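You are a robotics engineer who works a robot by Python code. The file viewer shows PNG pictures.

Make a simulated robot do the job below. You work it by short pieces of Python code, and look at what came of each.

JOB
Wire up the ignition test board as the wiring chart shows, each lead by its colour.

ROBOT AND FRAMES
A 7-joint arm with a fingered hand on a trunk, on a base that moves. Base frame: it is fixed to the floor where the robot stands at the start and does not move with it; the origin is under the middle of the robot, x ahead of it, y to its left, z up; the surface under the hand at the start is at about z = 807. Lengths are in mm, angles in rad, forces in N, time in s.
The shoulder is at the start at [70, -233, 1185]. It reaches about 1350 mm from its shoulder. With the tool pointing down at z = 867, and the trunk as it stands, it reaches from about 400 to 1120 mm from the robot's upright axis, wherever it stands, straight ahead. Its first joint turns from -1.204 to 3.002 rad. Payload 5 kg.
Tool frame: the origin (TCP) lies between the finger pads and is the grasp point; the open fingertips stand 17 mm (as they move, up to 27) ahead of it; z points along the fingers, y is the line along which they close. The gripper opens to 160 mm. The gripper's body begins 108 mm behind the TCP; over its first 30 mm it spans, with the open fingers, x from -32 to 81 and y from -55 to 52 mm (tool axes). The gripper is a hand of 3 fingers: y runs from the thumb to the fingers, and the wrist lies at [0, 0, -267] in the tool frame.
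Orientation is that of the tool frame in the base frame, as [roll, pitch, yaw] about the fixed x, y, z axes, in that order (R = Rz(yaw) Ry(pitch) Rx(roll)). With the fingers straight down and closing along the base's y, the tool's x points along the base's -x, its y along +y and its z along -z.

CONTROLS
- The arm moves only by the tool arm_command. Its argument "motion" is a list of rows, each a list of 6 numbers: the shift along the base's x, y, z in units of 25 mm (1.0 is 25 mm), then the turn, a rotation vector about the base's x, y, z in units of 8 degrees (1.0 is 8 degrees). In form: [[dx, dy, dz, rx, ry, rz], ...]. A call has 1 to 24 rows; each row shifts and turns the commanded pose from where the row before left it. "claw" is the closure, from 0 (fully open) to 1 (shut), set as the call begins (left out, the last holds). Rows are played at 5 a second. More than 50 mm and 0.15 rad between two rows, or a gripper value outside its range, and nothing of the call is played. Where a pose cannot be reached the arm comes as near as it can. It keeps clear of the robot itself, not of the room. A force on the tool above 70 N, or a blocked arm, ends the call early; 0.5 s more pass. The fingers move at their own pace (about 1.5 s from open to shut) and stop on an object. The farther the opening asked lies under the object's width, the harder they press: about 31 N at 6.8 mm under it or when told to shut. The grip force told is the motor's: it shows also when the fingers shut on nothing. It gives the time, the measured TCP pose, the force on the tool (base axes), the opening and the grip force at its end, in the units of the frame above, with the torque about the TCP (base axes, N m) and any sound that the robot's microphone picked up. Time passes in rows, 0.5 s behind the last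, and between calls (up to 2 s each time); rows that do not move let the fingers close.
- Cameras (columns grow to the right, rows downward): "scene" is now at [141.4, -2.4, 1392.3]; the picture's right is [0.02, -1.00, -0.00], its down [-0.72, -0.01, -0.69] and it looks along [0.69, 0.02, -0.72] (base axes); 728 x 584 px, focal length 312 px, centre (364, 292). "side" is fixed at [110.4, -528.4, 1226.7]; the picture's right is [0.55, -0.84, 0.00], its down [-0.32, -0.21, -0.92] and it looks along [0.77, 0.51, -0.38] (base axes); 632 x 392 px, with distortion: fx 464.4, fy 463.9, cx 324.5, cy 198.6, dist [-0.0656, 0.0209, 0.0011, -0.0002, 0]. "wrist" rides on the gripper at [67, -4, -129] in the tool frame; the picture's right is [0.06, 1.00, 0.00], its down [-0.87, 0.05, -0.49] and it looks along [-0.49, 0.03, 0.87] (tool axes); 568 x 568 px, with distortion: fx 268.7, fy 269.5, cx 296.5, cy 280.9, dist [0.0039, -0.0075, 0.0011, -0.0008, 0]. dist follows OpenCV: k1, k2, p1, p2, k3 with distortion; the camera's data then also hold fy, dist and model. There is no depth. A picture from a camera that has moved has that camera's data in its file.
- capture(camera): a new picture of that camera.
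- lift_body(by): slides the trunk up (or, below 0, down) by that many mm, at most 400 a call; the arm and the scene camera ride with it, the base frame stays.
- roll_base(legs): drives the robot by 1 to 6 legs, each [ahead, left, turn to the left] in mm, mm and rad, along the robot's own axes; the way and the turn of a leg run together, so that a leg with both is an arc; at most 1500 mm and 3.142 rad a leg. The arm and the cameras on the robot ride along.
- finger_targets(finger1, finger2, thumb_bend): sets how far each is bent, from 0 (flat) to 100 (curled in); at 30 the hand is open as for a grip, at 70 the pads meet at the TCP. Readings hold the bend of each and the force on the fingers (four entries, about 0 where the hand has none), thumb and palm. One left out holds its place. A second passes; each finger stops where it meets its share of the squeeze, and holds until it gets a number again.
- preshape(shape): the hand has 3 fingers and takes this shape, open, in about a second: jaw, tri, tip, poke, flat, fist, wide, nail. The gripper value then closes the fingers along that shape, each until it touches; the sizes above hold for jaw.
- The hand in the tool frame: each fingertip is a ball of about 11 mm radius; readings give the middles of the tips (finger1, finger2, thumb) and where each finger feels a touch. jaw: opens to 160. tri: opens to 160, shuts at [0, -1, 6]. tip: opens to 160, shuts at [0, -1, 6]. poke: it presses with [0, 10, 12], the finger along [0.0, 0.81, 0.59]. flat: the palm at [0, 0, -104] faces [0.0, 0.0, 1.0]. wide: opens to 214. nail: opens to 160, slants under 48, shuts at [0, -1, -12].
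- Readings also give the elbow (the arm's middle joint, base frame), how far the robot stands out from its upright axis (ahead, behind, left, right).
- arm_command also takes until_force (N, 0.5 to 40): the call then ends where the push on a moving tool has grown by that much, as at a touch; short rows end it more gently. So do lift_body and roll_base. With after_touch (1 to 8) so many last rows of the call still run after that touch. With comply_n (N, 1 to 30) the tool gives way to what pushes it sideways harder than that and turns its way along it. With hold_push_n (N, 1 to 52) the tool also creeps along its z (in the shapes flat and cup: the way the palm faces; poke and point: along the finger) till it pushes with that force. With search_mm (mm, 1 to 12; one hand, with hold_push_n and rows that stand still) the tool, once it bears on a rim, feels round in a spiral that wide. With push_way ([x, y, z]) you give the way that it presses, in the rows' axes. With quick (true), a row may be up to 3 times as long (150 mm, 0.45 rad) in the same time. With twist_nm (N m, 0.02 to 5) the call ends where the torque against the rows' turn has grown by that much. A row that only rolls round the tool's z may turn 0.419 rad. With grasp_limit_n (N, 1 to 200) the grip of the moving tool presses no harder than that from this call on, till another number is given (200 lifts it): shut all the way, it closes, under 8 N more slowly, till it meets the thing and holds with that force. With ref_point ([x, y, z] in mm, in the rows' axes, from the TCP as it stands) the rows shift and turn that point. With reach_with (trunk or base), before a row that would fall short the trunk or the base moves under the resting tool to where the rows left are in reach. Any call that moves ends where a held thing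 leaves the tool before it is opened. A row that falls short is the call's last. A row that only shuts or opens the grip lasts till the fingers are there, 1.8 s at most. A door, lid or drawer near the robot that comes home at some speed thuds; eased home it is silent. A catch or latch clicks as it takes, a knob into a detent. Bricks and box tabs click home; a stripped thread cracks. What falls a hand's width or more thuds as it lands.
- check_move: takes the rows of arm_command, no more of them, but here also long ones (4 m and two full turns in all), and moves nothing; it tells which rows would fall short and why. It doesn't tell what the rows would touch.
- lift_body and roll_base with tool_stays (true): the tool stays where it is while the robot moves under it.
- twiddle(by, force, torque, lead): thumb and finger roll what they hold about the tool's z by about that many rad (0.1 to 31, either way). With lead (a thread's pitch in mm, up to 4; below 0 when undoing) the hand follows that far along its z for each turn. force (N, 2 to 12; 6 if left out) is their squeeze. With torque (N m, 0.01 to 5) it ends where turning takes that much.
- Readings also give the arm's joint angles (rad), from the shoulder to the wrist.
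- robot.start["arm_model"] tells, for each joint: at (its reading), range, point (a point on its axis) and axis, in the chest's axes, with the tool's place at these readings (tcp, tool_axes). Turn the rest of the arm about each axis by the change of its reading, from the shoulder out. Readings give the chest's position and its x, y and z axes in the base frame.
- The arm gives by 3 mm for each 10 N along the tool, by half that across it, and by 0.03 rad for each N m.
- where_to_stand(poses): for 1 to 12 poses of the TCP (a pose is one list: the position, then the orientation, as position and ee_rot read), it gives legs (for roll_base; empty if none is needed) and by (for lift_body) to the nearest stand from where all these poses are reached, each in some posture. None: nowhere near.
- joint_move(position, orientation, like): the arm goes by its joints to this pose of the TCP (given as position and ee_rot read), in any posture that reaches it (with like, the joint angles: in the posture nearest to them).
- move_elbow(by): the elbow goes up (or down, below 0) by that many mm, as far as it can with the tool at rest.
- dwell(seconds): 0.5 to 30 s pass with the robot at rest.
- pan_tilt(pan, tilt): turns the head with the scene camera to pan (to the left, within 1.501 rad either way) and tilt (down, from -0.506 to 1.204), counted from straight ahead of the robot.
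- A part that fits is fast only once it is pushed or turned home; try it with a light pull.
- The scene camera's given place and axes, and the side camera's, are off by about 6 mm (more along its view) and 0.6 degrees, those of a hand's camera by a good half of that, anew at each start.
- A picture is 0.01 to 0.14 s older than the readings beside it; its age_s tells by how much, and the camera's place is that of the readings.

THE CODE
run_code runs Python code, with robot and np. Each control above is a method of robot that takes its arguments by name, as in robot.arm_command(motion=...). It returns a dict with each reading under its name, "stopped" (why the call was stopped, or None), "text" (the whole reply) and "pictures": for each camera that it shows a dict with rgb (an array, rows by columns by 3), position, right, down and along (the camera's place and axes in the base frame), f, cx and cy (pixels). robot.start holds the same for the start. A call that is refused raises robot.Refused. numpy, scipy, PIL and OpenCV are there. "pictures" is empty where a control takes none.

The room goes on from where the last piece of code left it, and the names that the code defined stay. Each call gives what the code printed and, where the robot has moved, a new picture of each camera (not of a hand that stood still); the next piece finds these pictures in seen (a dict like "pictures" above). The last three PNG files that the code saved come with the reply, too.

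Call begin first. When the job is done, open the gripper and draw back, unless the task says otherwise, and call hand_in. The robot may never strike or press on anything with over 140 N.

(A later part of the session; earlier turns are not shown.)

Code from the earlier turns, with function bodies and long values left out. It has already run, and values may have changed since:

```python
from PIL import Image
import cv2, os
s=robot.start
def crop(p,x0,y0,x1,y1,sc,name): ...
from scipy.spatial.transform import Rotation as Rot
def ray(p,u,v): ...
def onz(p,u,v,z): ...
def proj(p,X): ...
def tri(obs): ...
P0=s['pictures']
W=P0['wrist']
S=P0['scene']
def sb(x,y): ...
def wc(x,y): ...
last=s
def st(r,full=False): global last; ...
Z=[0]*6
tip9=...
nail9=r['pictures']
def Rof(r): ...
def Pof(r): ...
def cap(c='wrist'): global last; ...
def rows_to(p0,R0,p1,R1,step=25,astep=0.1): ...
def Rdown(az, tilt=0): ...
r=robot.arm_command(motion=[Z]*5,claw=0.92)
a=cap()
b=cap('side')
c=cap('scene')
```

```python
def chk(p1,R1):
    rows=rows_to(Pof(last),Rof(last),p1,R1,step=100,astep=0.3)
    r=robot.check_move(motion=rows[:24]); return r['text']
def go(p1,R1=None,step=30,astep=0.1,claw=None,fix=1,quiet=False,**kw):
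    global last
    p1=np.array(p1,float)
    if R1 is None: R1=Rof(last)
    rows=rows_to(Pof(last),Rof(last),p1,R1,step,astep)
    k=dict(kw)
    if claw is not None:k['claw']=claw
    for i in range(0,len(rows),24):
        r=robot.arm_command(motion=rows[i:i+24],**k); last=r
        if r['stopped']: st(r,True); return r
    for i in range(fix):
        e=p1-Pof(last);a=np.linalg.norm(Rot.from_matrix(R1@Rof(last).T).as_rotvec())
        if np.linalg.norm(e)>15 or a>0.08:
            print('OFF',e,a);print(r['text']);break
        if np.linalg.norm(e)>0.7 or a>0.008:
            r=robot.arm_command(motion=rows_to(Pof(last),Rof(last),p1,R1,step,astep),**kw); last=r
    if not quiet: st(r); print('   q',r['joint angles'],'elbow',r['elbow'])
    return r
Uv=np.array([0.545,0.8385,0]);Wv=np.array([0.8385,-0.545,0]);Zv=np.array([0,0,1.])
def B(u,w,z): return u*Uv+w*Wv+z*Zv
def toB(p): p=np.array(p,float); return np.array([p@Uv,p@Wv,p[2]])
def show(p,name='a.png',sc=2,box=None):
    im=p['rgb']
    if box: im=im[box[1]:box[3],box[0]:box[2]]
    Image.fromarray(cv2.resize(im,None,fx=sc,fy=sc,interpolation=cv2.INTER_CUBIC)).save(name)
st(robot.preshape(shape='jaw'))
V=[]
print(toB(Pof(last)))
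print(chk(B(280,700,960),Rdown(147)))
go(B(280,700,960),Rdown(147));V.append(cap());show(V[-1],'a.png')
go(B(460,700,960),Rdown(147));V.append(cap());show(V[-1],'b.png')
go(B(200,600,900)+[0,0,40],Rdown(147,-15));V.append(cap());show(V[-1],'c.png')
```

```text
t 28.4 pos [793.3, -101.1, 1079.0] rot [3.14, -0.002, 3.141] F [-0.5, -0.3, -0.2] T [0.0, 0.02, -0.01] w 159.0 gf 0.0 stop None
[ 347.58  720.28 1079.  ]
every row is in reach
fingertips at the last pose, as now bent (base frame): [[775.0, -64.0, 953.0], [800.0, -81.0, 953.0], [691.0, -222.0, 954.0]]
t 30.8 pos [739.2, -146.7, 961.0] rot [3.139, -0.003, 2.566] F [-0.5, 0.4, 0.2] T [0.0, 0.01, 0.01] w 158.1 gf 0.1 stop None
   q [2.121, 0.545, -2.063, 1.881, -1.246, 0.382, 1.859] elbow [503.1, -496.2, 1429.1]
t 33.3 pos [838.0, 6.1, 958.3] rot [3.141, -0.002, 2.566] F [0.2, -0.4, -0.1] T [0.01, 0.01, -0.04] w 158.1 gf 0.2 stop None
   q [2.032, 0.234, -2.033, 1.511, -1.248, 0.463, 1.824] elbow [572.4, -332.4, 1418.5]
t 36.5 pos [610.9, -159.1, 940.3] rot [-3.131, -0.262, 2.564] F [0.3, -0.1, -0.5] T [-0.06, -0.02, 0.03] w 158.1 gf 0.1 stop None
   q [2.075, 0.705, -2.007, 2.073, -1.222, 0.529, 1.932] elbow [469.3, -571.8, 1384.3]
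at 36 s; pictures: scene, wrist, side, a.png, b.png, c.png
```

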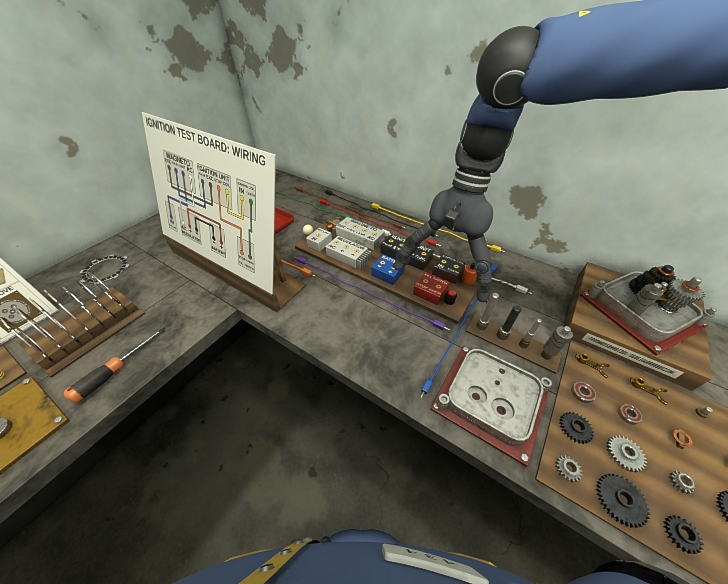

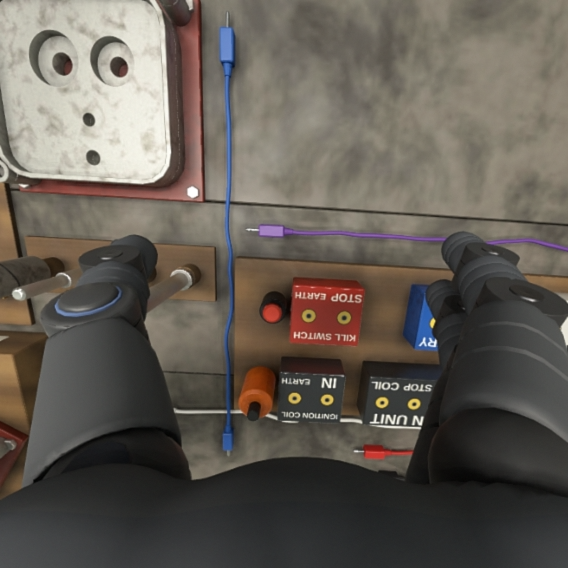

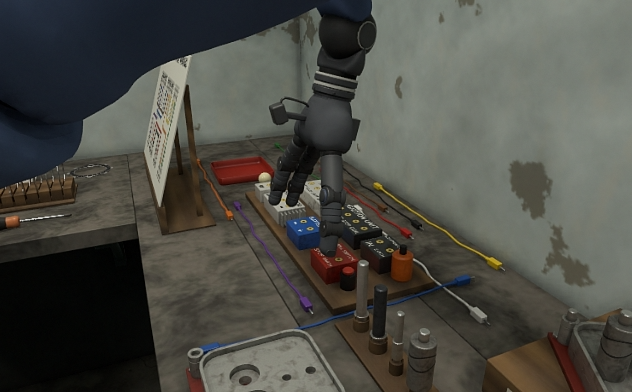

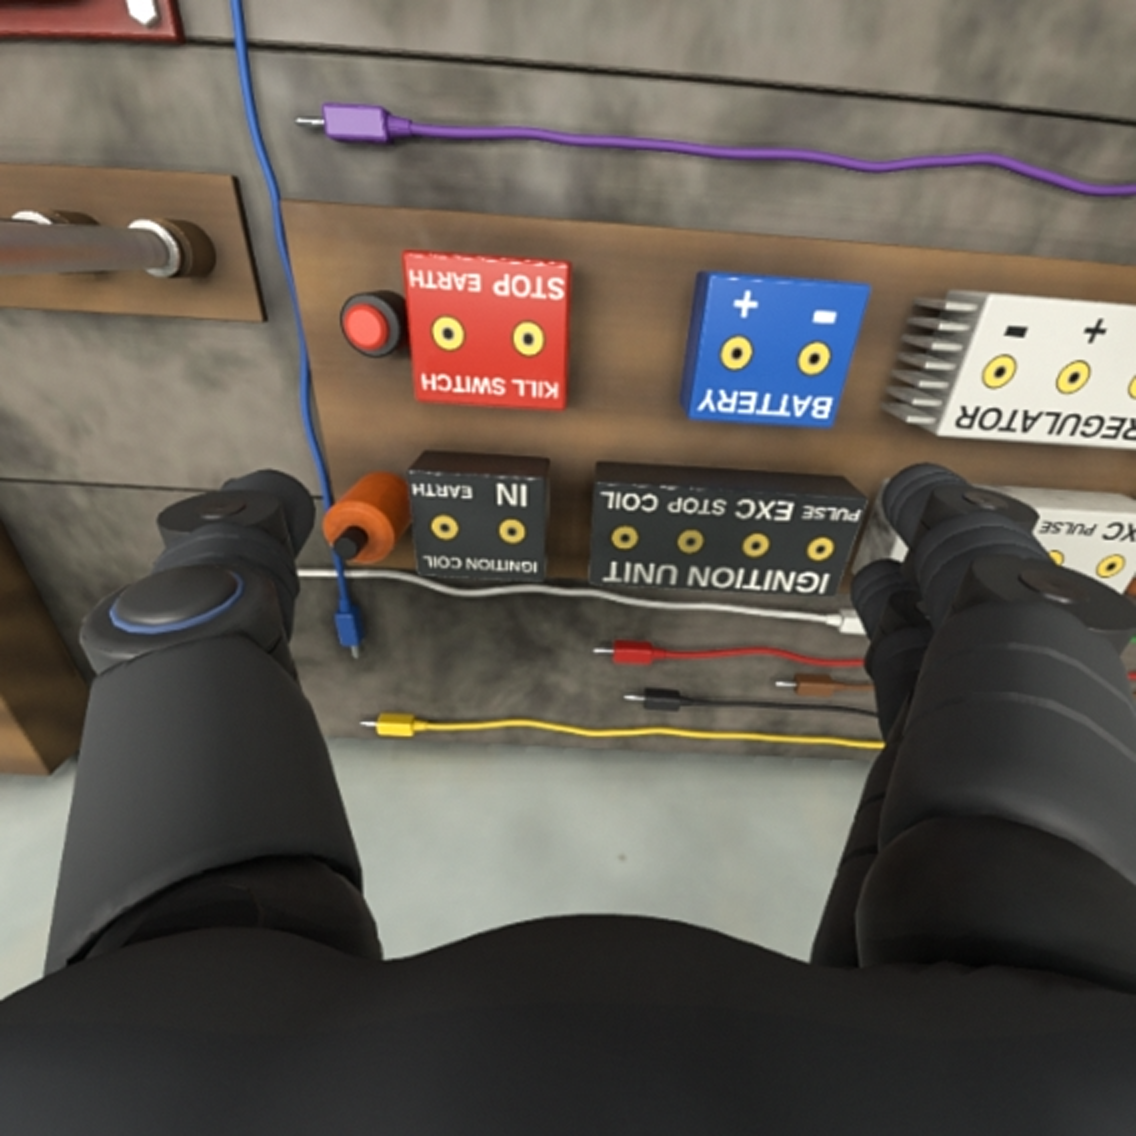

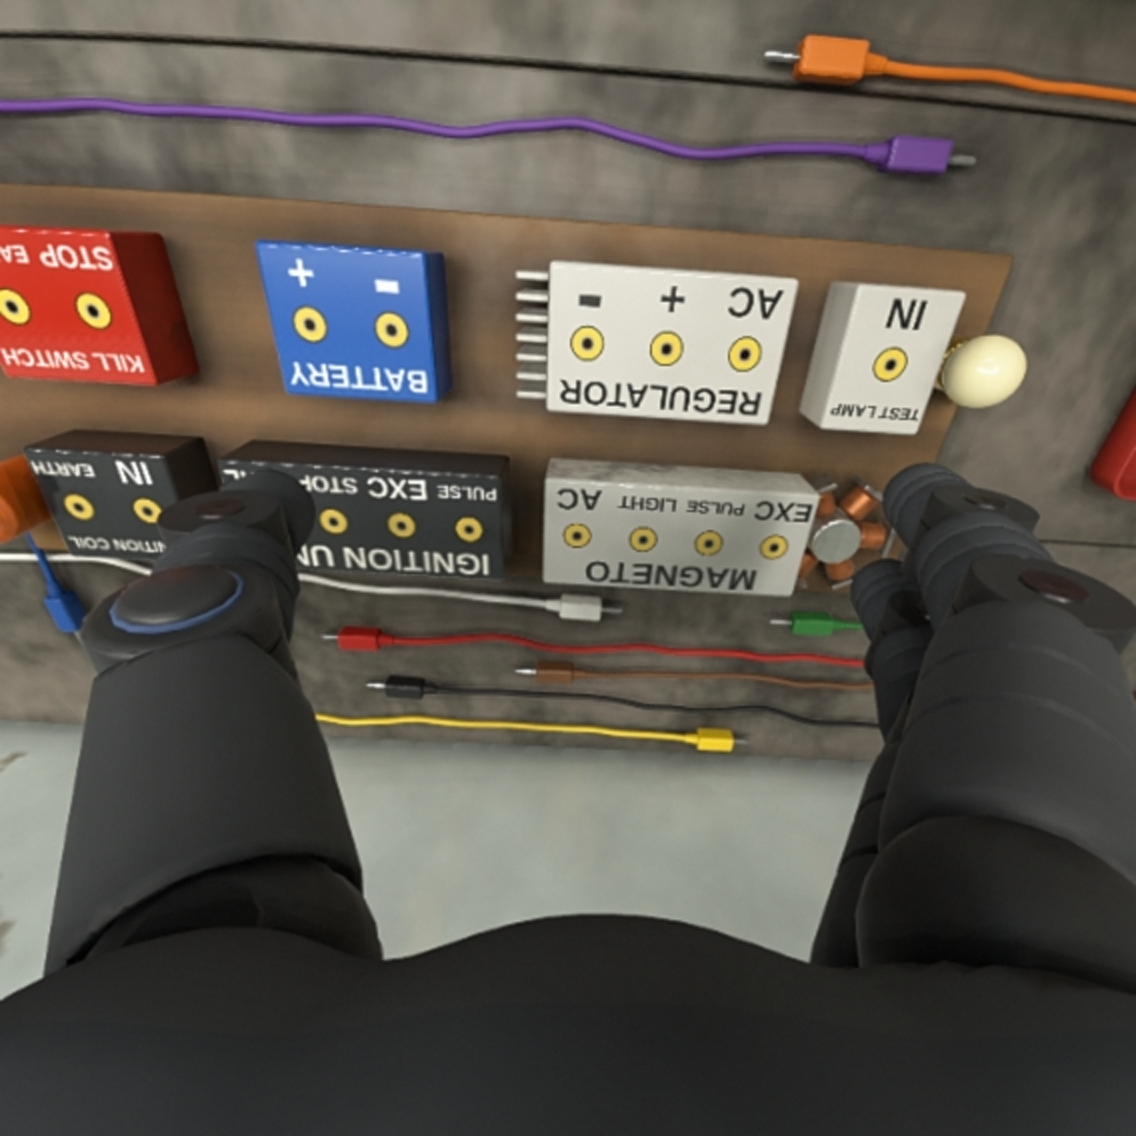

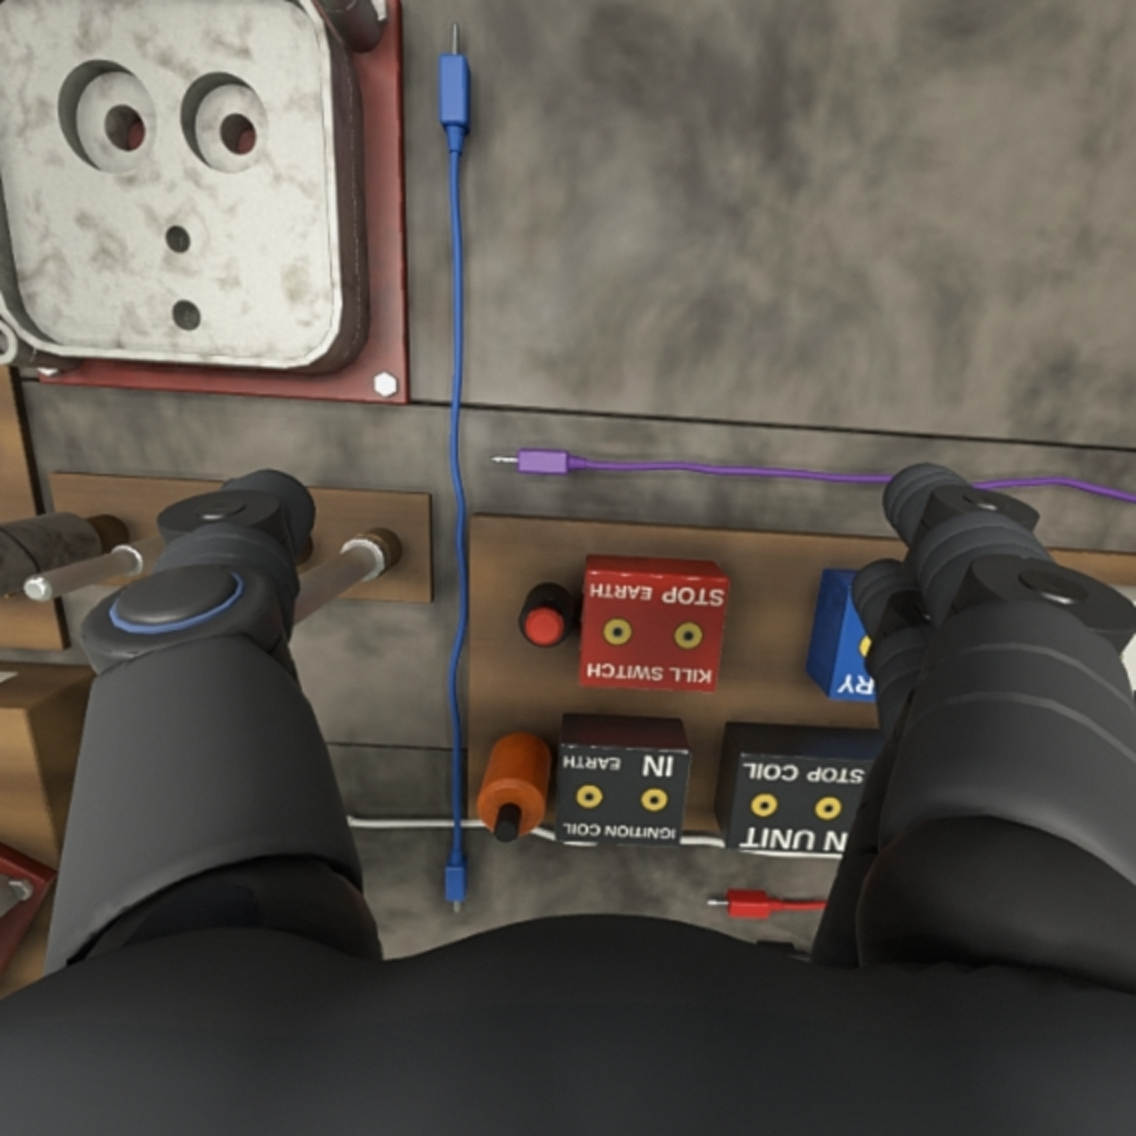

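```python
go(B(260,620,1000),Rdown(147,-15));V.append(cap())
go(B(380,660,960),Rdown(147,-15));V.append(cap())
go(B(400,700,960),Rdown(192,-10));V.append(cap())
go(B(380,700,950),Rdown(237,-10));V.append(cap());show(V[-1],'a.png')
go(B(480,720,950),Rdown(237,-10));V.append(cap());show(V[-1],'b.png')
print(chk(B(400,700,960),Rdown(280,0)))
go(B(400,700,960),Rdown(280,0));V.append(cap())
print(chk(B(400,700,960),Rdown(327,0)))
```

```text
t 38.0 pos [661.1, -118.8, 998.7] rot [3.141, -0.26, 2.568] F [0.2, -0.6, -0.6] T [-0.01, -0.02, -0.01] w 158.1 gf 0.1 stop None
   q [2.117, 0.606, -1.972, 1.929, -1.257, 0.632, 1.894] elbow [486.2, -524.8, 1420.7]
t 41.4 pos [761.5, -42.6, 959.7] rot [3.138, -0.261, 2.567] F [-0.4, -0.3, 0.4] T [-0.03, 0.01, 0.0] w 158.1 gf 0.1 stop None
   q [2.019, 0.401, -2.005, 1.635, -1.227, 0.644, 1.808] elbow [554.3, -421.8, 1400.0]
t 44.0 pos [803.2, -46.2, 958.6] rot [3.138, -0.173, -2.933] F [-0.2, 0.4, 0.0] T [0.0, -0.02, 0.05] w 158.1 gf 0.1 stop None
   q [2.117, 0.222, -2.21, 1.522, -1.201, 0.698, 0.988] elbow [558.1, -325.6, 1454.4]
t 46.4 pos [794.5, -62.8, 950.5] rot [-3.138, -0.175, -2.147] F [-1.1, -0.1, 0.3] T [-0.01, -0.03, 0.0] w 158.1 gf 0.0 stop None
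   q [2.18, 0.171, -2.299, 1.604, -1.148, 0.63, 0.284] elbow [539.7, -303.8, 1481.3]
t 47.7 pos [865.9, 10.2, 950.1] rot [-3.14, -0.18, -2.147] F [0.3, -0.3, 0.2] T [-0.06, -0.01, 0.01] w 158.1 gf 0.1 stop None
   q [2.112, -0.007, -2.34, 1.311, -1.173, 0.749, 0.185] elbow [564.3, -200.1, 1452.8]
every row is in reach
fingertips at the last pose, as now bent (base frame): [[719.0, -77.0, 953.0], [713.0, -47.0, 954.0], [895.0, -30.0, 955.0]]
t 50.3 pos [806.1, -46.6, 961.5] rot [3.14, 0.001, -1.396] F [0.1, -0.2, 0.3] T [0.01, -0.02, -0.02] w 158.1 gf 0.0 stop None
   q [2.178, 0.274, -2.234, 1.672, -1.04, 0.529, -0.401] elbow [533.0, -359.1, 1479.9]
every row is in reach
fingertips at the last pose, as now bent (base frame): [[768.0, -129.0, 953.0], [743.0, -113.0, 953.0], [855.0, 32.0, 955.0]]
at 50 s; pictures: scene, wrist, side, a.png, b.png
```

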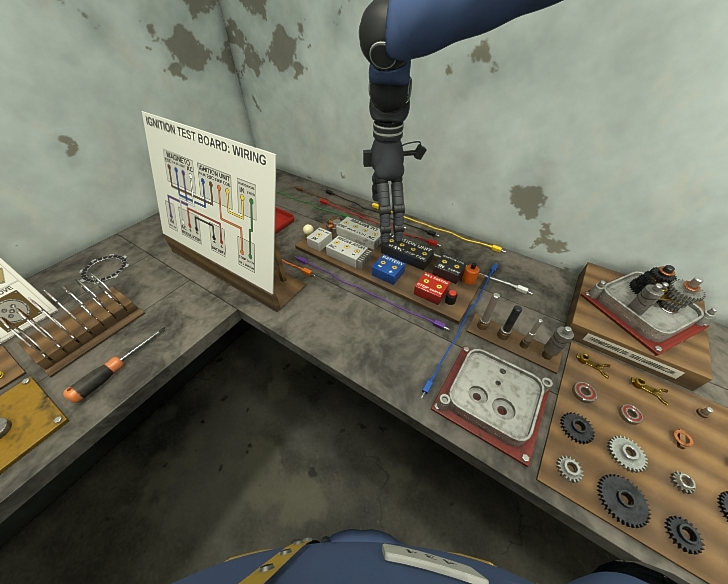

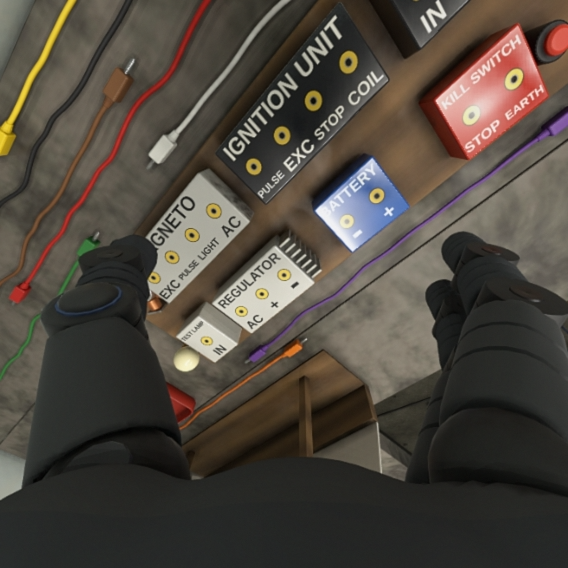

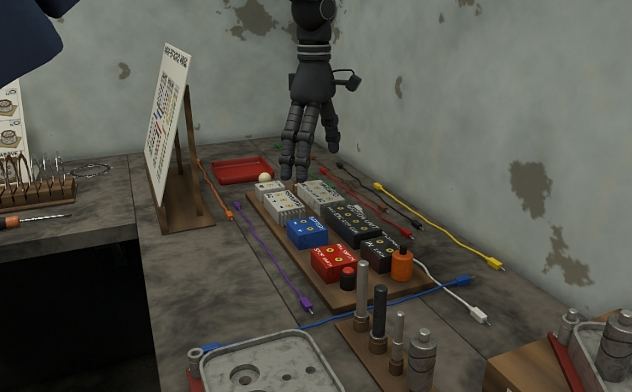

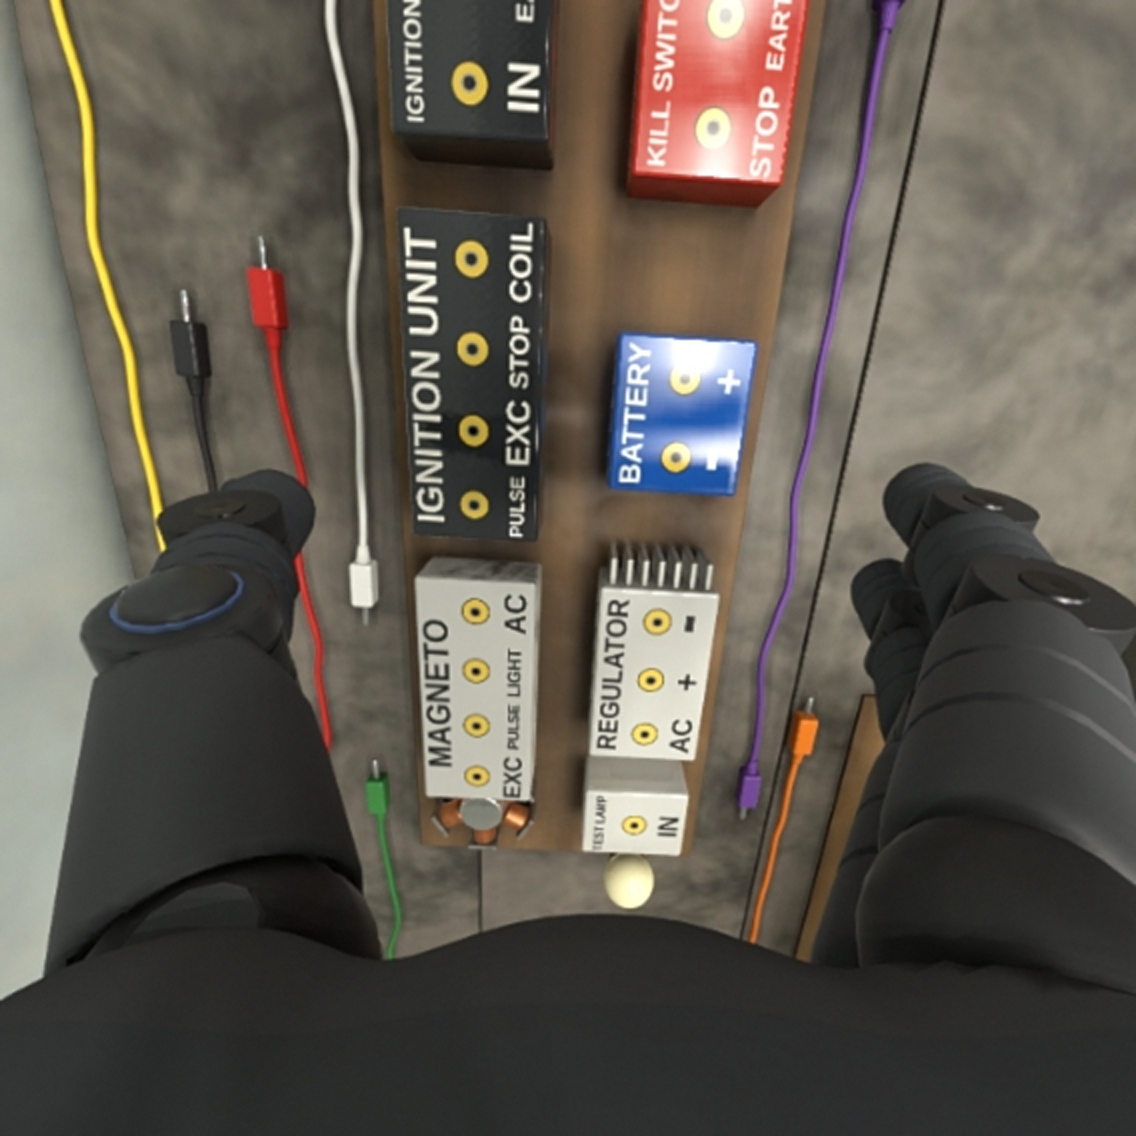

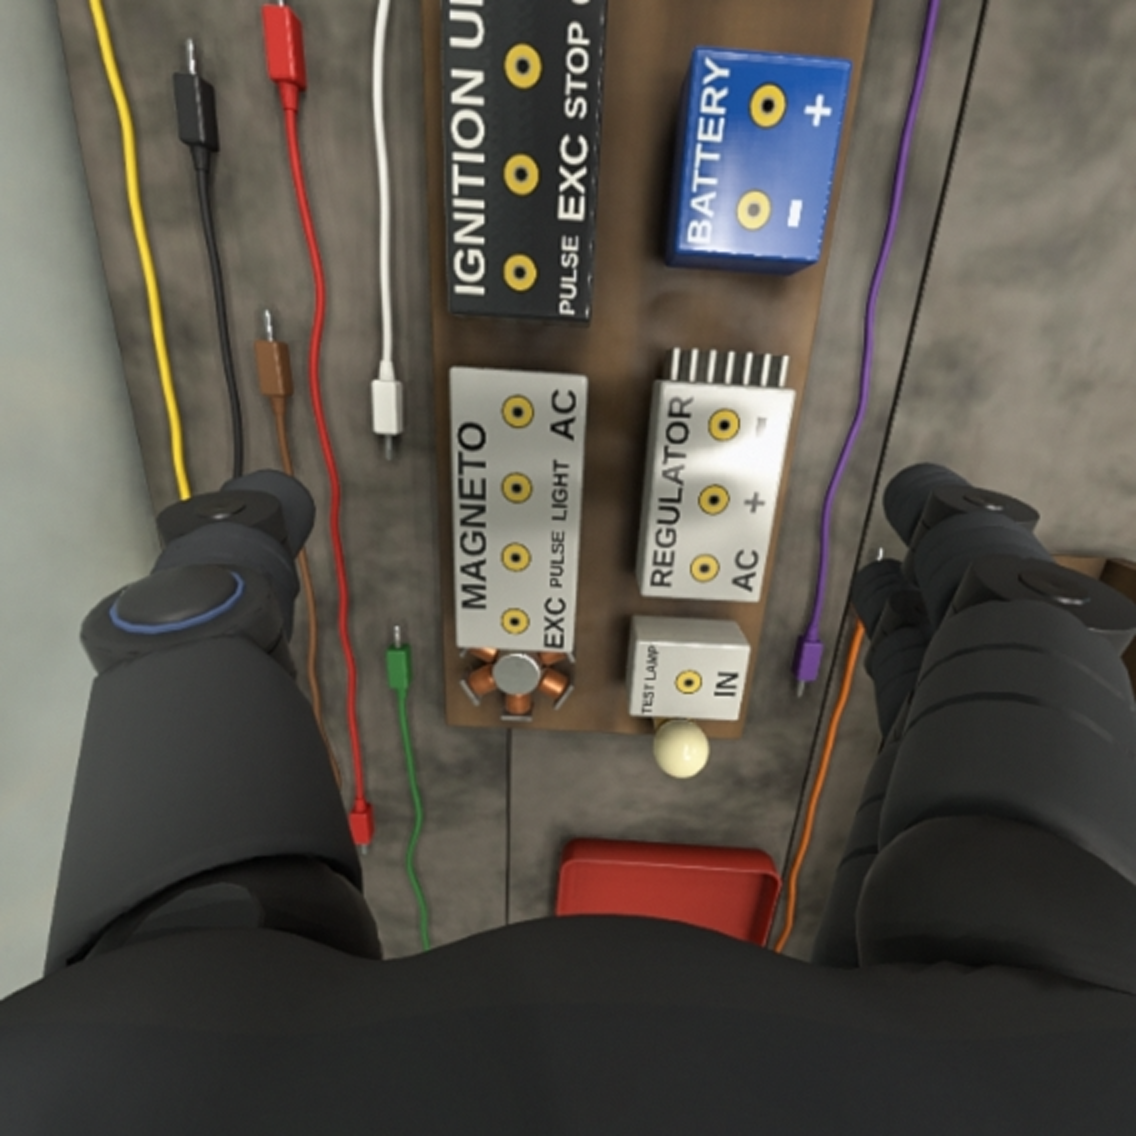

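```python
go(B(400,700,960),Rdown(327,-10));V.append(cap())
go(B(290,700,980),Rdown(327,-10));V.append(cap())
names=['kE','kS','b+','b-','r-','r+','rAC','lIN','cE','cIN','uC','uS','uE','uP','mAC','mL','mP','mE']
# first guess from two views
g0={'kE':(448,333),'kS':(528,338),'b+':(736,353),'b-':(814,358),'r-':(999,371),'r+':(1073,377),'cE':(445,527),'cIN':(511,531),'uC':(625,537),'uS':(690,541),'uE':(755,545),'uP':(820,549)}
g1={'kE':(13,306),'kS':(93,311),'b+':(310,325),'b-':(391,330),'r-':(587,343),'r+':(666,348),'rAC':(745,354),'lIN':(890,364),'cE':(79,507),'cIN':(148,511),'uS':(332,521),'uE':(401,525),'uP':(469,529),'mAC':(577,535),'mL':(643,539),'mP':(709,543),'mE':(774,546)}
g6={'uC':(471,258),'rAC':(644,734),'lIN':(634,825),'mAC':(475,611),'mL':(476,671),'mP':(476,725),'mE':(476,776)}
h=lambda xy:((xy[0]+.5)/2-.5,(xy[1]+.5)/2-.5)
SK={}
for n in names:
    obs=[(V[i],*h(g[n])) for i,g in((0,g0),(1,g1),(6,g6)) if n in g]
    X,e=tri(obs);SK[n]=X;print(n,toB(X),e)
def rings(p):
    im=cv2.resize(p['rgb'],None,fx=4,fy=4,interpolation=cv2.INTER_CUBIC).astype(float)
    y=np.minimum(im[...,0],im[...,1]*1.15)-im[...,2]
    m=((y>55)&(im[...,0]>130)&(im[...,1]>0.68*im[...,0])).astype(np.uint8)
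    cs,hi=cv2.findContours(m,cv2.RETR_CCOMP,cv2.CHAIN_APPROX_NONE)
    out=[]
    for c,hh in zip(cs,hi[0]):
        if hh[3]<0 and hh[2]>=0 and len(c)>40:
            (x,y_),(a,b),an=cv2.fitEllipse(c)
            A=cv2.contourArea(c)
            if abs(A/(np.pi*a*b/4)-1)<0.04 and min(a,b)/max(a,b)>0.35:
                hull=cv2.contourArea(cv2.convexHull(c))
                if A/hull>0.95: out.append(((x+.5)/4-.5,(y_+.5)/4-.5,max(a,b)/4))
    return np.array(out)
OB=[]
for i,p in enumerate(V):
    rg=rings(p);k=0
    for n in names:
        q=proj(p,SK[n])[0]
        d=np.linalg.norm(rg[:,:2]-q,axis=1)
        if d.min()<11: OB.append((i,n,rg[d.argmin(),:2]));k+=1
    print(i,len(rg),k, p['R'].T@(p['position']-p['tcp']), p['R'].T@p['along'])
```

```text
t 53.1 pos [805.0, -45.4, 957.9] rot [-3.14, -0.176, -0.577] F [0.1, -0.1, 0.1] T [0.0, -0.01, 0.0] w 158.1 gf 0.2 stop None
   q [2.203, 0.244, -2.227, 1.758, -1.073, 0.353, -1.141] elbow [527.9, -339.9, 1493.6]
t 55.1 pos [746.6, -138.6, 982.0] rot [3.135, -0.172, -0.574] F [-0.4, -0.4, -0.3] T [-0.04, 0.0, -0.01] w 158.1 gf 0.0 stop None
   q [2.251, 0.443, -2.194, 1.948, -1.159, 0.298, -1.173] elbow [488.9, -448.9, 1496.1]
kE [212.59 664.35 839.35] [1.0, 1.0]
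kS [247.17 664.24 840.37] [0.7, 0.7]
b+ [338.09 664.28 841.3 ] [0.8, 0.8]
b- [372.4  663.96 842.29] [0.8, 0.8]
r- [455.57 663.64 843.2 ] [0.8, 0.8]
r+ [489.44 663.51 843.89] [0.9, 0.9]
rAC [524.49 662.8  839.77] [0.5, 0.5]
lIN [589.19 662.66 839.85] [0.6, 0.6]
cE [205.16 756.98 840.13] [1.0, 1.0]
cIN [238.85 757.39 839.59] [1.0, 1.0]
uC [297.02 753.61 849.32] [0.1, 0.1]
uS [331.73 756.21 841.77] [1.1, 1.1]
uE [366.1  756.53 841.37] [1.2, 1.2]
uP [400.56 756.5  841.66] [1.2, 1.2]
mAC [455.56 756.21 838.48] [0.4, 0.4]
mL [489.9  755.75 839.65] [0.4, 0.4]
mP [524.77 756.3  838.58] [0.5, 0.5]
mE [559.55 756.36 838.23] [0.2, 0.2]
0 13 13 [  65.89   -7.12 -129.62] [-0.49  0.03  0.87]
1 18 17 [  67.84   -5.63 -130.57] [-0.49  0.03  0.87]
2 6 6 [  66.48   -6.75 -130.47] [-0.49  0.03  0.87]
3 10 10 [  67.66   -5.62 -131.12] [-0.49  0.03  0.87]
4 13 13 [  66.31   -4.17 -129.28] [-0.49  0.03  0.87]
5 17 17 [  66.39   -6.11 -131.36] [-0.49  0.03  0.87]
6 13 13 [  67.39   -4.5  -130.44] [-0.49  0.03  0.87]
7 13 13 [  68.86   -5.15 -129.86] [-0.49  0.03  0.87]
8 14 14 [  68.41   -3.23 -129.07] [-0.49  0.03  0.87]
9 14 14 [  68.82   -2.24 -131.48] [-0.49  0.03  0.87]
10 14 14 [  69.4    -2.94 -128.54] [-0.49  0.03  0.87]
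at 55 s; pictures: scene, wrist, side
```

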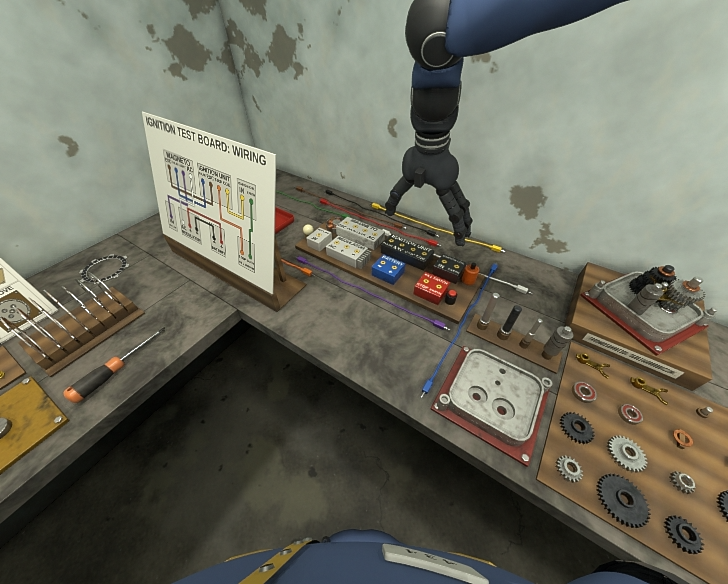

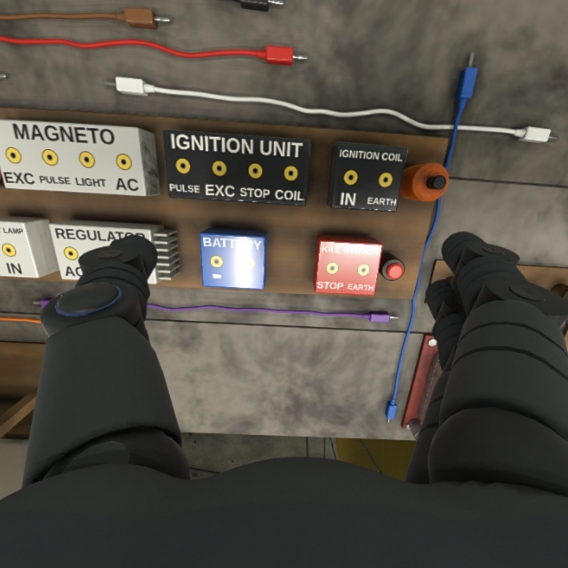

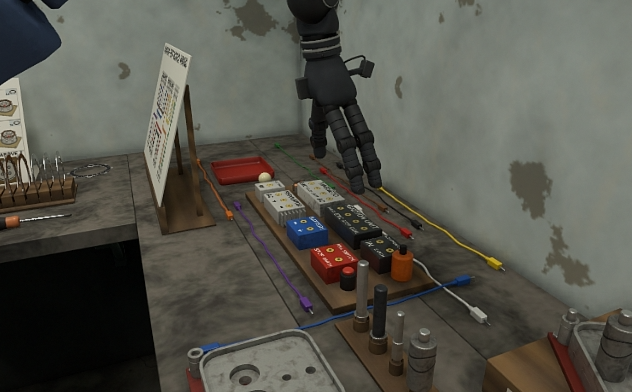

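```python
from scipy.optimize import least_squares
print(last['position'],last['ee_rot'])
for i in range(2):
    r=robot.dwell(seconds=0.5);st(r);p=cap();print(p['position'],p['R'].T@(p['position']-p['tcp']))
Kc=np.array([[W['f'],0,W['cx']],[0,W['fy'],W['cy']],[0,0,1]]);Dc=np.array(W['dist'])
def camR(p):
    M=np.stack([p['right'],p['down'],p['along']],1);u,_,vt=np.linalg.svd(M);return u@vt
def pr(Rc,tc,X):
    c=(np.atleast_2d(X)-tc)@Rc
    return cv2.projectPoints(c,np.zeros(3),np.zeros(3),Kc,Dc)[0][:,0]
Rct=Rot.from_matrix([p['R'].T@camR(p) for p in V]).mean().as_matrix()
for p in V: print(np.degrees(Rot.from_matrix(Rct.T@p['R'].T@camR(p)).as_rotvec()), p['position']-p['tcp']-p['R']@[67.5,-4,-130])
def pose(p,x,mode):
    if mode==0: Rc,tc=camR(p),p['position']
    else: Rc,tc=p['R']@Rct,p['tcp']+p['R']@[67,-4,-129]
    return Rc@Rot.from_rotvec(x[3:6]).as_matrix(),tc+Rc@x[:3]
def res(x,mode):
    ps=[pose(p,x,mode) for p in V];X=x[8:].reshape(-1,3)
    return np.concatenate([pr(*ps[i],X[names.index(n)])[0]-uv for i,n,uv in OB])
for mode in(0,1):
    x0=np.r_[np.zeros(8),np.concatenate([SK[n] for n in names])]
    o=least_squares(res,x0,args=(mode,));e=o.fun.reshape(-1,2)
    print(mode,o.x[:3],np.degrees(o.x[3:6]),'rms',np.sqrt((e**2).mean()))
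    for i in range(len(V)):
        k=[j for j,b in enumerate(OB) if b[0]==i];print(i,e[k].mean(0),e[k].std(0))
    print(np.array([toB(X) for X in o.x[8:].reshape(-1,3)]))
    if mode==0:o0=o
    else:o1=o
```

```text
[746.6, -138.6, 982.0] [3.135, -0.172, -0.574]
t 55.6 pos [746.5, -138.6, 982.0] rot [3.135, -0.172, -0.574] F [0.1, 1.4, 0.0] T [0.02, 0.02, -0.03] w 158.1 gf 0.2 stop None
[ 787.4 -160.6 1120.5] [  69.31   -2.89 -128.56]
t 56.1 pos [746.5, -138.5, 982.0] rot [3.135, -0.172, -0.574] F [0.2, -0.2, -0.6] T [0.03, -0.02, -0.03] w 158.1 gf 0.1 stop None
[ 787.5 -160.5 1120.5] [  69.4    -2.94 -128.54]
[ 0.04  0.1  -0.  ] [-0.34 -3.49 -0.39]
[-0.03  0.   -0.03] [-1.18 -1.18  0.57]
[-0.01  0.04  0.02] [-0.56 -2.91  0.22]
[-0.01 -0.06  0.11] [-0.77 -1.44  1.12]
[ 0.02  0.01 -0.11] [ 0.71 -0.66 -1.  ]
[-0.02 -0.15 -0.12] [ 1.74 -1.79  1.14]
[-0.01 -0.01 -0.01] [ 0.52 -0.12  0.42]
[0.01 0.   0.09] [ 0.22 -1.76  0.11]
[0.03 0.   0.03] [-0.6  -1.03 -0.93]
[-0.09  0.11  0.04] [-0.09 -2.04  1.68]
[ 0.07 -0.05 -0.01] [ 1.2  -2.05 -1.11]
0 [-0.66  0.1  -3.01] [-0.46 -0.08 -0.39] rms 0.6039352086770243
0 [ 0.71 -0.13] [0.26 0.11]
1 [-0.1   0.84] [0.26 0.17]
2 [-0.19  0.49] [0.22 0.15]
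3 [-0.07  0.16] [0.24 0.15]
4 [-0.8  -0.01] [0.27 0.22]
5 [ 0.92 -0.7 ] [0.14 0.18]
6 [-0.51 -0.63] [0.18 0.18]
7 [0.56 0.35] [0.19 0.16]
8 [-0.61 -0.57] [0.27 0.24]
9 [-0.76 -0.09] [0.19 0.21]
10 [0.5  0.59] [0.31 0.2 ]
[[212.17 665.6  844.93]
 [246.5  665.52 844.92]
 [336.59 664.92 845.9 ]
 [370.87 664.8  845.79]
 [454.   664.06 845.99]
 [488.05 663.81 846.  ]
 [521.94 663.8  846.5 ]
 [586.28 663.2  846.25]
 [204.82 758.01 845.76]
 [239.3  757.55 846.03]
 [297.37 757.08 846.41]
 [331.32 756.93 846.33]
 [365.44 756.68 846.75]
 [399.39 756.49 846.83]
 [454.28 756.17 846.91]
 [488.33 755.96 846.75]
 [522.43 755.74 846.61]
 [556.09 755.46 846.87]]
1 [ 0.17  2.37 -5.5 ] [-0.19 -0.27 -0.26] rms 0.5890369614877335
0 [-0.35 -0.38] [0.3  0.22]
1 [-0.66 -0.09] [0.39 0.25]
2 [-0.34  0.25] [0.1  0.32]
3 [ 0.2  -0.36] [0.15 0.18]
4 [ 0.72 -0.83] [0.42 0.27]
5 [-0.34  0.97] [0.42 0.18]
6 [-0.    0.93] [0.13 0.19]
7 [ 0.33 -0.2 ] [0.2  0.18]
8 [ 0.01 -0.02] [0.45 0.29]
9 [0.34 0.17] [0.61 0.23]
10 [ 0.35 -0.77] [0.38 0.13]
[[214.31 664.16 847.9 ]
 [248.7  663.91 848.55]
 [338.46 663.87 848.27]
 [372.65 663.71 848.52]
 [455.31 663.44 848.66]
 [489.3  663.37 848.54]
 [523.28 663.14 848.48]
 [586.53 663.11 849.56]
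 [206.94 755.75 847.86]
 [240.74 755.66 848.48]
 [298.44 755.57 848.6 ]
 [332.52 755.69 847.96]
 [366.69 755.54 848.28]
 [400.67 755.41 848.45]
 [455.56 755.26 848.38]
 [489.48 755.1  848.59]
 [523.36 754.93 848.8 ]
 [557.17 754.64 849.09]]
at 56 s; pictures: scene, wrist, side
```

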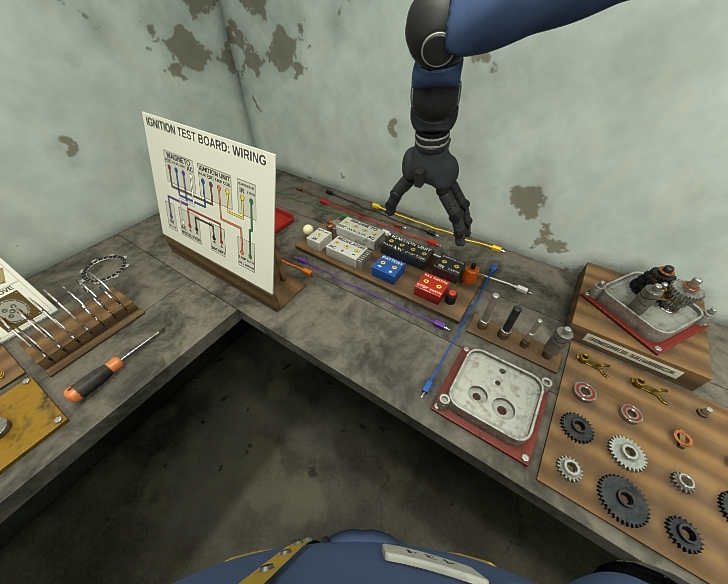

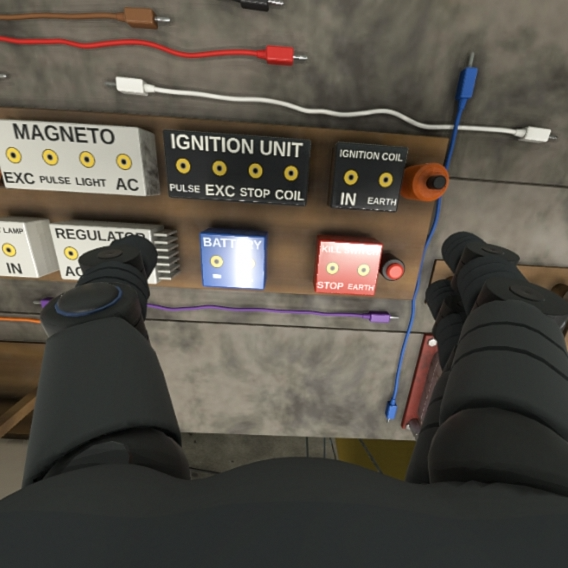

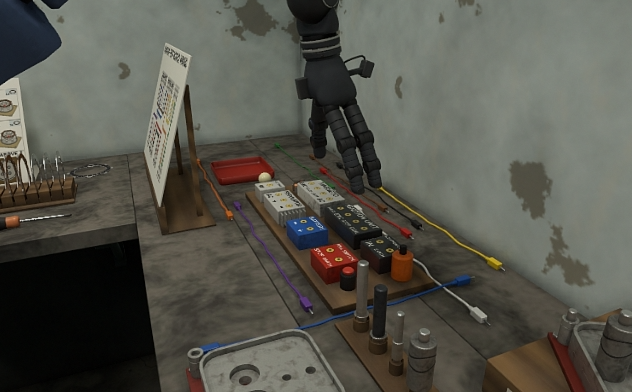

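```python
def pose(p,x,mode=2):
    R0,t0=camR(p),p['position']
    R1,t1=p['R']@Rct,p['tcp']+p['R']@[67.5,-4.5,-130]+[0,-1.5,0]
    a={0:0,1:1,2:.5}[mode]
    Rc=R0@Rot.from_rotvec(a*Rot.from_matrix(R0.T@R1).as_rotvec()).as_matrix();tc=t0*(1-a)+t1*a
    return Rc@Rot.from_rotvec(x[3:6]).as_matrix(),tc+Rc@x[:3]
o=least_squares(res,x0,args=(2,));e=o.fun.reshape(-1,2)
print(o.x[:3],np.degrees(o.x[3:6]),'rms',np.sqrt((e**2).mean()))
XC=o.x[:6].copy()
Xs=o.x[8:].reshape(-1,3);print(np.array([toB(X) for X in Xs]))
SK=dict(zip(names,Xs))
def cor(p):
    Rc,tc=pose(p,XC);q=dict(p);q['position']=tc;q['right'],q['down'],q['along']=Rc.T;return q
Tct=np.array([67.5,-4.5,-130])+Rct@XC[:3];Rct2=Rct@Rot.from_rotvec(XC[3:6]).as_matrix();print(Tct,Rct2)
VC=[cor(p) for p in V]
for n,a,b in [('pur tip',(297,121),(492,459)),('shaft top',None,None)][:1]:
    X,e=tri([(VC[0],*h(a)),(VC[2],*h(b))]);print(n,toB(X),e)
go(B(330,620,980),Rdown(237,0))
go(B(290,560,900),Rdown(237,0),claw=0.4)
p=cap();show(p,'a.png')
```

```text
[ 0.    1.19 -3.66] [-0.33 -0.18 -0.33] rms 0.33251048639916514
[[212.62 665.29 846.39]
 [246.98 665.12 846.72]
 [336.9  664.81 847.06]
 [371.13 664.67 847.14]
 [454.02 664.16 847.31]
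 [488.04 664.   847.25]
 [521.97 663.88 847.49]
 [585.74 663.57 847.92]
 [205.26 757.28 846.79]
 [239.39 757.01 847.24]
 [297.28 756.73 847.49]
 [331.3  756.71 847.12]
 [365.43 756.52 847.5 ]
 [399.4  756.35 847.63]
 [454.29 756.12 847.63]
 [488.27 755.93 847.66]
 [522.26 755.74 847.7 ]
 [556.   755.45 847.96]]
[  68.26   -4.55 -133.77] [[ 0.07 -0.87 -0.5 ]
 [ 1.    0.06  0.03]
 [ 0.   -0.5   0.87]]
pur tip [144.53 591.24 806.55] [0.2, 0.2]
t 60.1 pos [700.8, -60.0, 978.7] rot [3.138, 0.0, -2.148] F [0.1, 0.0, 0.1] T [0.01, -0.01, 0.01] w 158.1 gf 0.0 stop None
   q [2.152, 0.428, -2.025, 1.934, -1.203, 0.419, 0.468] elbow [519.6, -436.0, 1460.3]
t 62.0 pos [629.3, -63.1, 899.3] rot [-3.141, 0.001, -2.148] F [-0.3, -0.4, 0.6] T [0.0, 0.03, 0.01] w 96.6 gf 0.1 stop None
   q [2.07, 0.456, -2.032, 2.119, -1.15, 0.258, 0.62] elbow [533.9, -450.3, 1421.0]
at 62 s; pictures: scene, wrist, side, a.png
```

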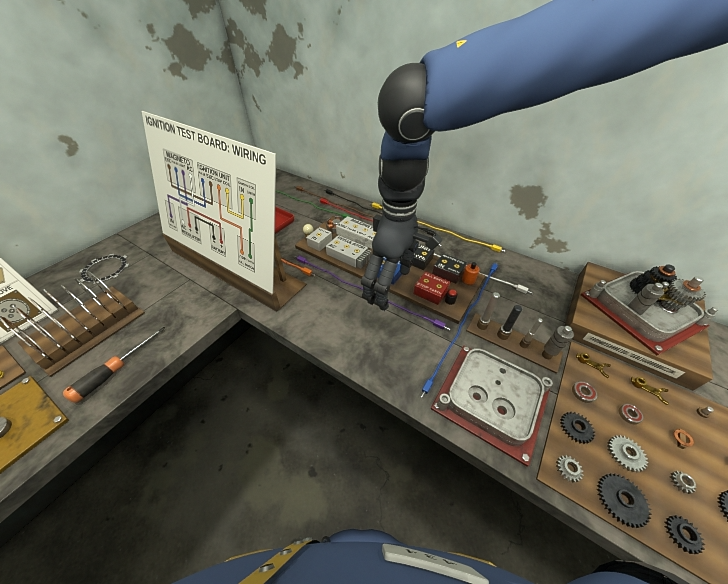

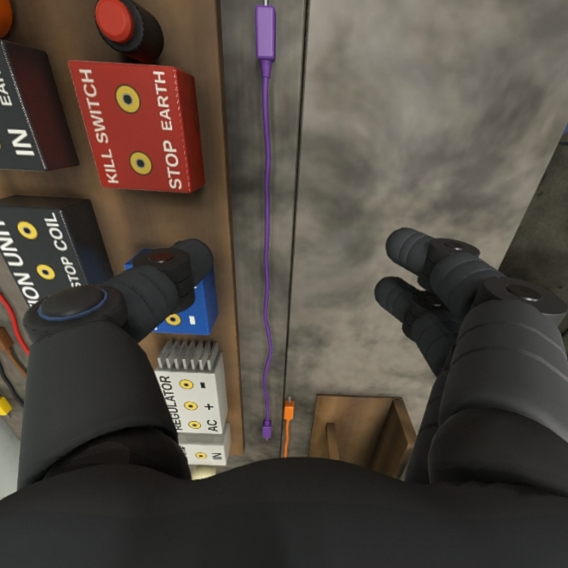

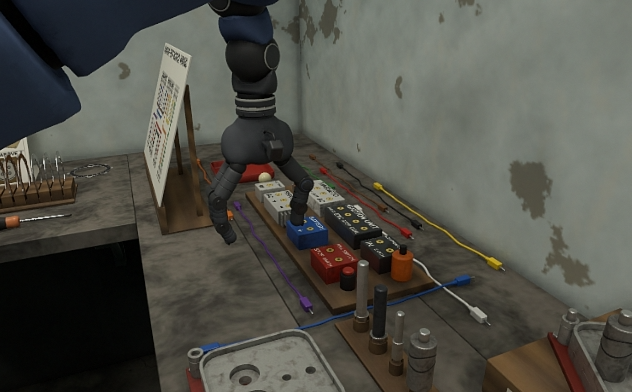

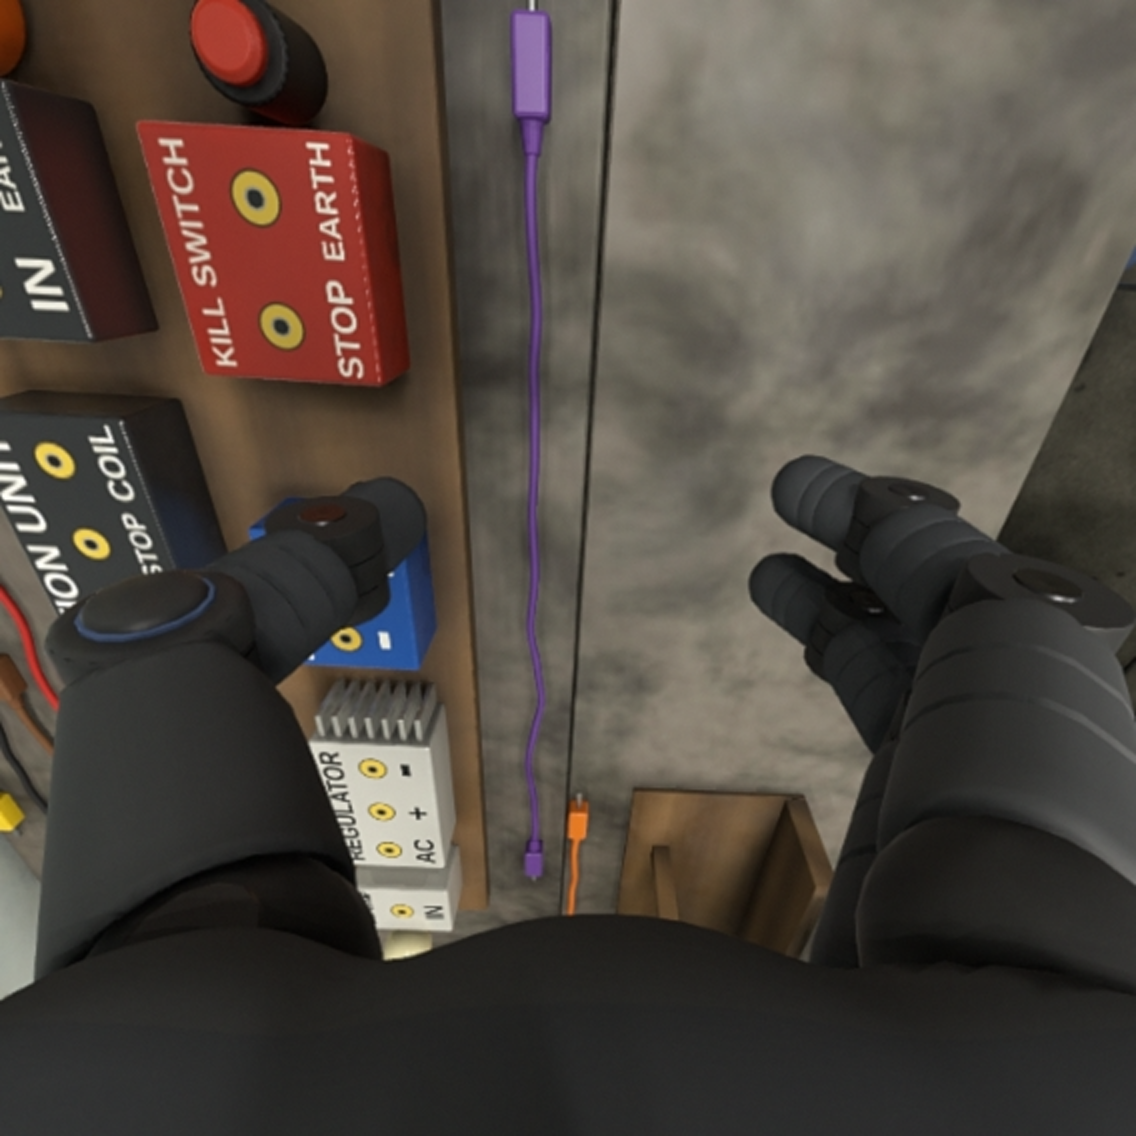

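```python
def ortho(p,u0,u1,w0,w1,z,sc=4,grid=10,lab=2):
    # as seen by the robot: u grows to the left, w upward
    nu=int((u1-u0)*sc);nw=int((w1-w0)*sc)
    uu,ww=np.meshgrid(u1-(np.arange(nu)+.5)/sc,w1-(np.arange(nw)+.5)/sc)
    X=uu[...,None]*Uv+ww[...,None]*Wv+z*Zv
    c=(X-p['position'])@np.stack([p['right'],p['down'],p['along']],1)
    zz=np.maximum(c[...,2],1e-3);x=c[...,0]/zz;y=c[...,1]/zz
    k1,k2,p1,p2,_=p.get('dist',np.zeros(5));r2=np.minimum(x*x+y*y,4)
    f=1+k1*r2+k2*r2*r2
    xd=x*f+2*p1*x*y+p2*(r2+2*x*x);yd=y*f+p1*(r2+2*y*y)+2*p2*x*y
    mx=(xd*p['f']+p['cx']).astype(np.float32);my=(yd*p.get('fy',p['f'])+p['cy']).astype(np.float32)
    im=cv2.remap(p['rgb'],mx,my,cv2.INTER_CUBIC)
    if grid:
        for u in np.arange(np.ceil(u0/grid)*grid,u1,grid):
            x=int((u1-u)*sc)
            for w in np.arange(np.ceil(w0/grid)*grid,w1,grid):
                cv2.circle(im,(x,int((w1-w)*sc)),1,(0,255,255),-1)
            if round(u/grid)%lab==0: cv2.putText(im,'%d'%u,(x-14,12),0,0.45,(0,255,255),1,cv2.LINE_AA)
        for w in np.arange(np.ceil(w0/grid)*grid,w1,grid):
            if round(w/grid)%lab==0: cv2.putText(im,'%d'%w,(0,int((w1-w)*sc)+4),0,0.45,(0,255,255),1,cv2.LINE_AA)
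    return im
def sv(im,n='a.png'): Image.fromarray(np.ascontiguousarray(im)).save(n)
pc=cor(p)
sv(np.vstack([np.hstack([ortho(q,130,220,570,615,z,sc=7) for z in(810,818)]) for q in (pc,VC[0],VC[2],VC[10])]),'a.png')
sv(ortho(VC[4],-50,850,380,1000,812,sc=1.7,grid=50,lab=1),'b.png')
sv(ortho(cor(W),-50,950,380,1000,812,sc=1.5,grid=50,lab=1),'c.png')
```

```text
Traceback (most recent call last):
  File "code10", line 27, in <module>
    sv(ortho(cor(W),-50,950,380,1000,812,sc=1.5,grid=50,lab=1),'c.png')
             ~~~^^^
  File "code9", line 14, in cor
    Rc,tc=pose(p,XC);q=dict(p);q['position']=tc;q['right'],q['down'],q['along']=Rc.T;return q
          ~~~~^^^^^^
  File "code9", line 4, in pose
    R1,t1=p['R']@Rct,p['tcp']+p['R']@[67.5,-4.5,-130]+[0,-1.5,0]
          ~^^^^^
KeyError: 'R'
at 62 s; pictures: a.png, b.png
```

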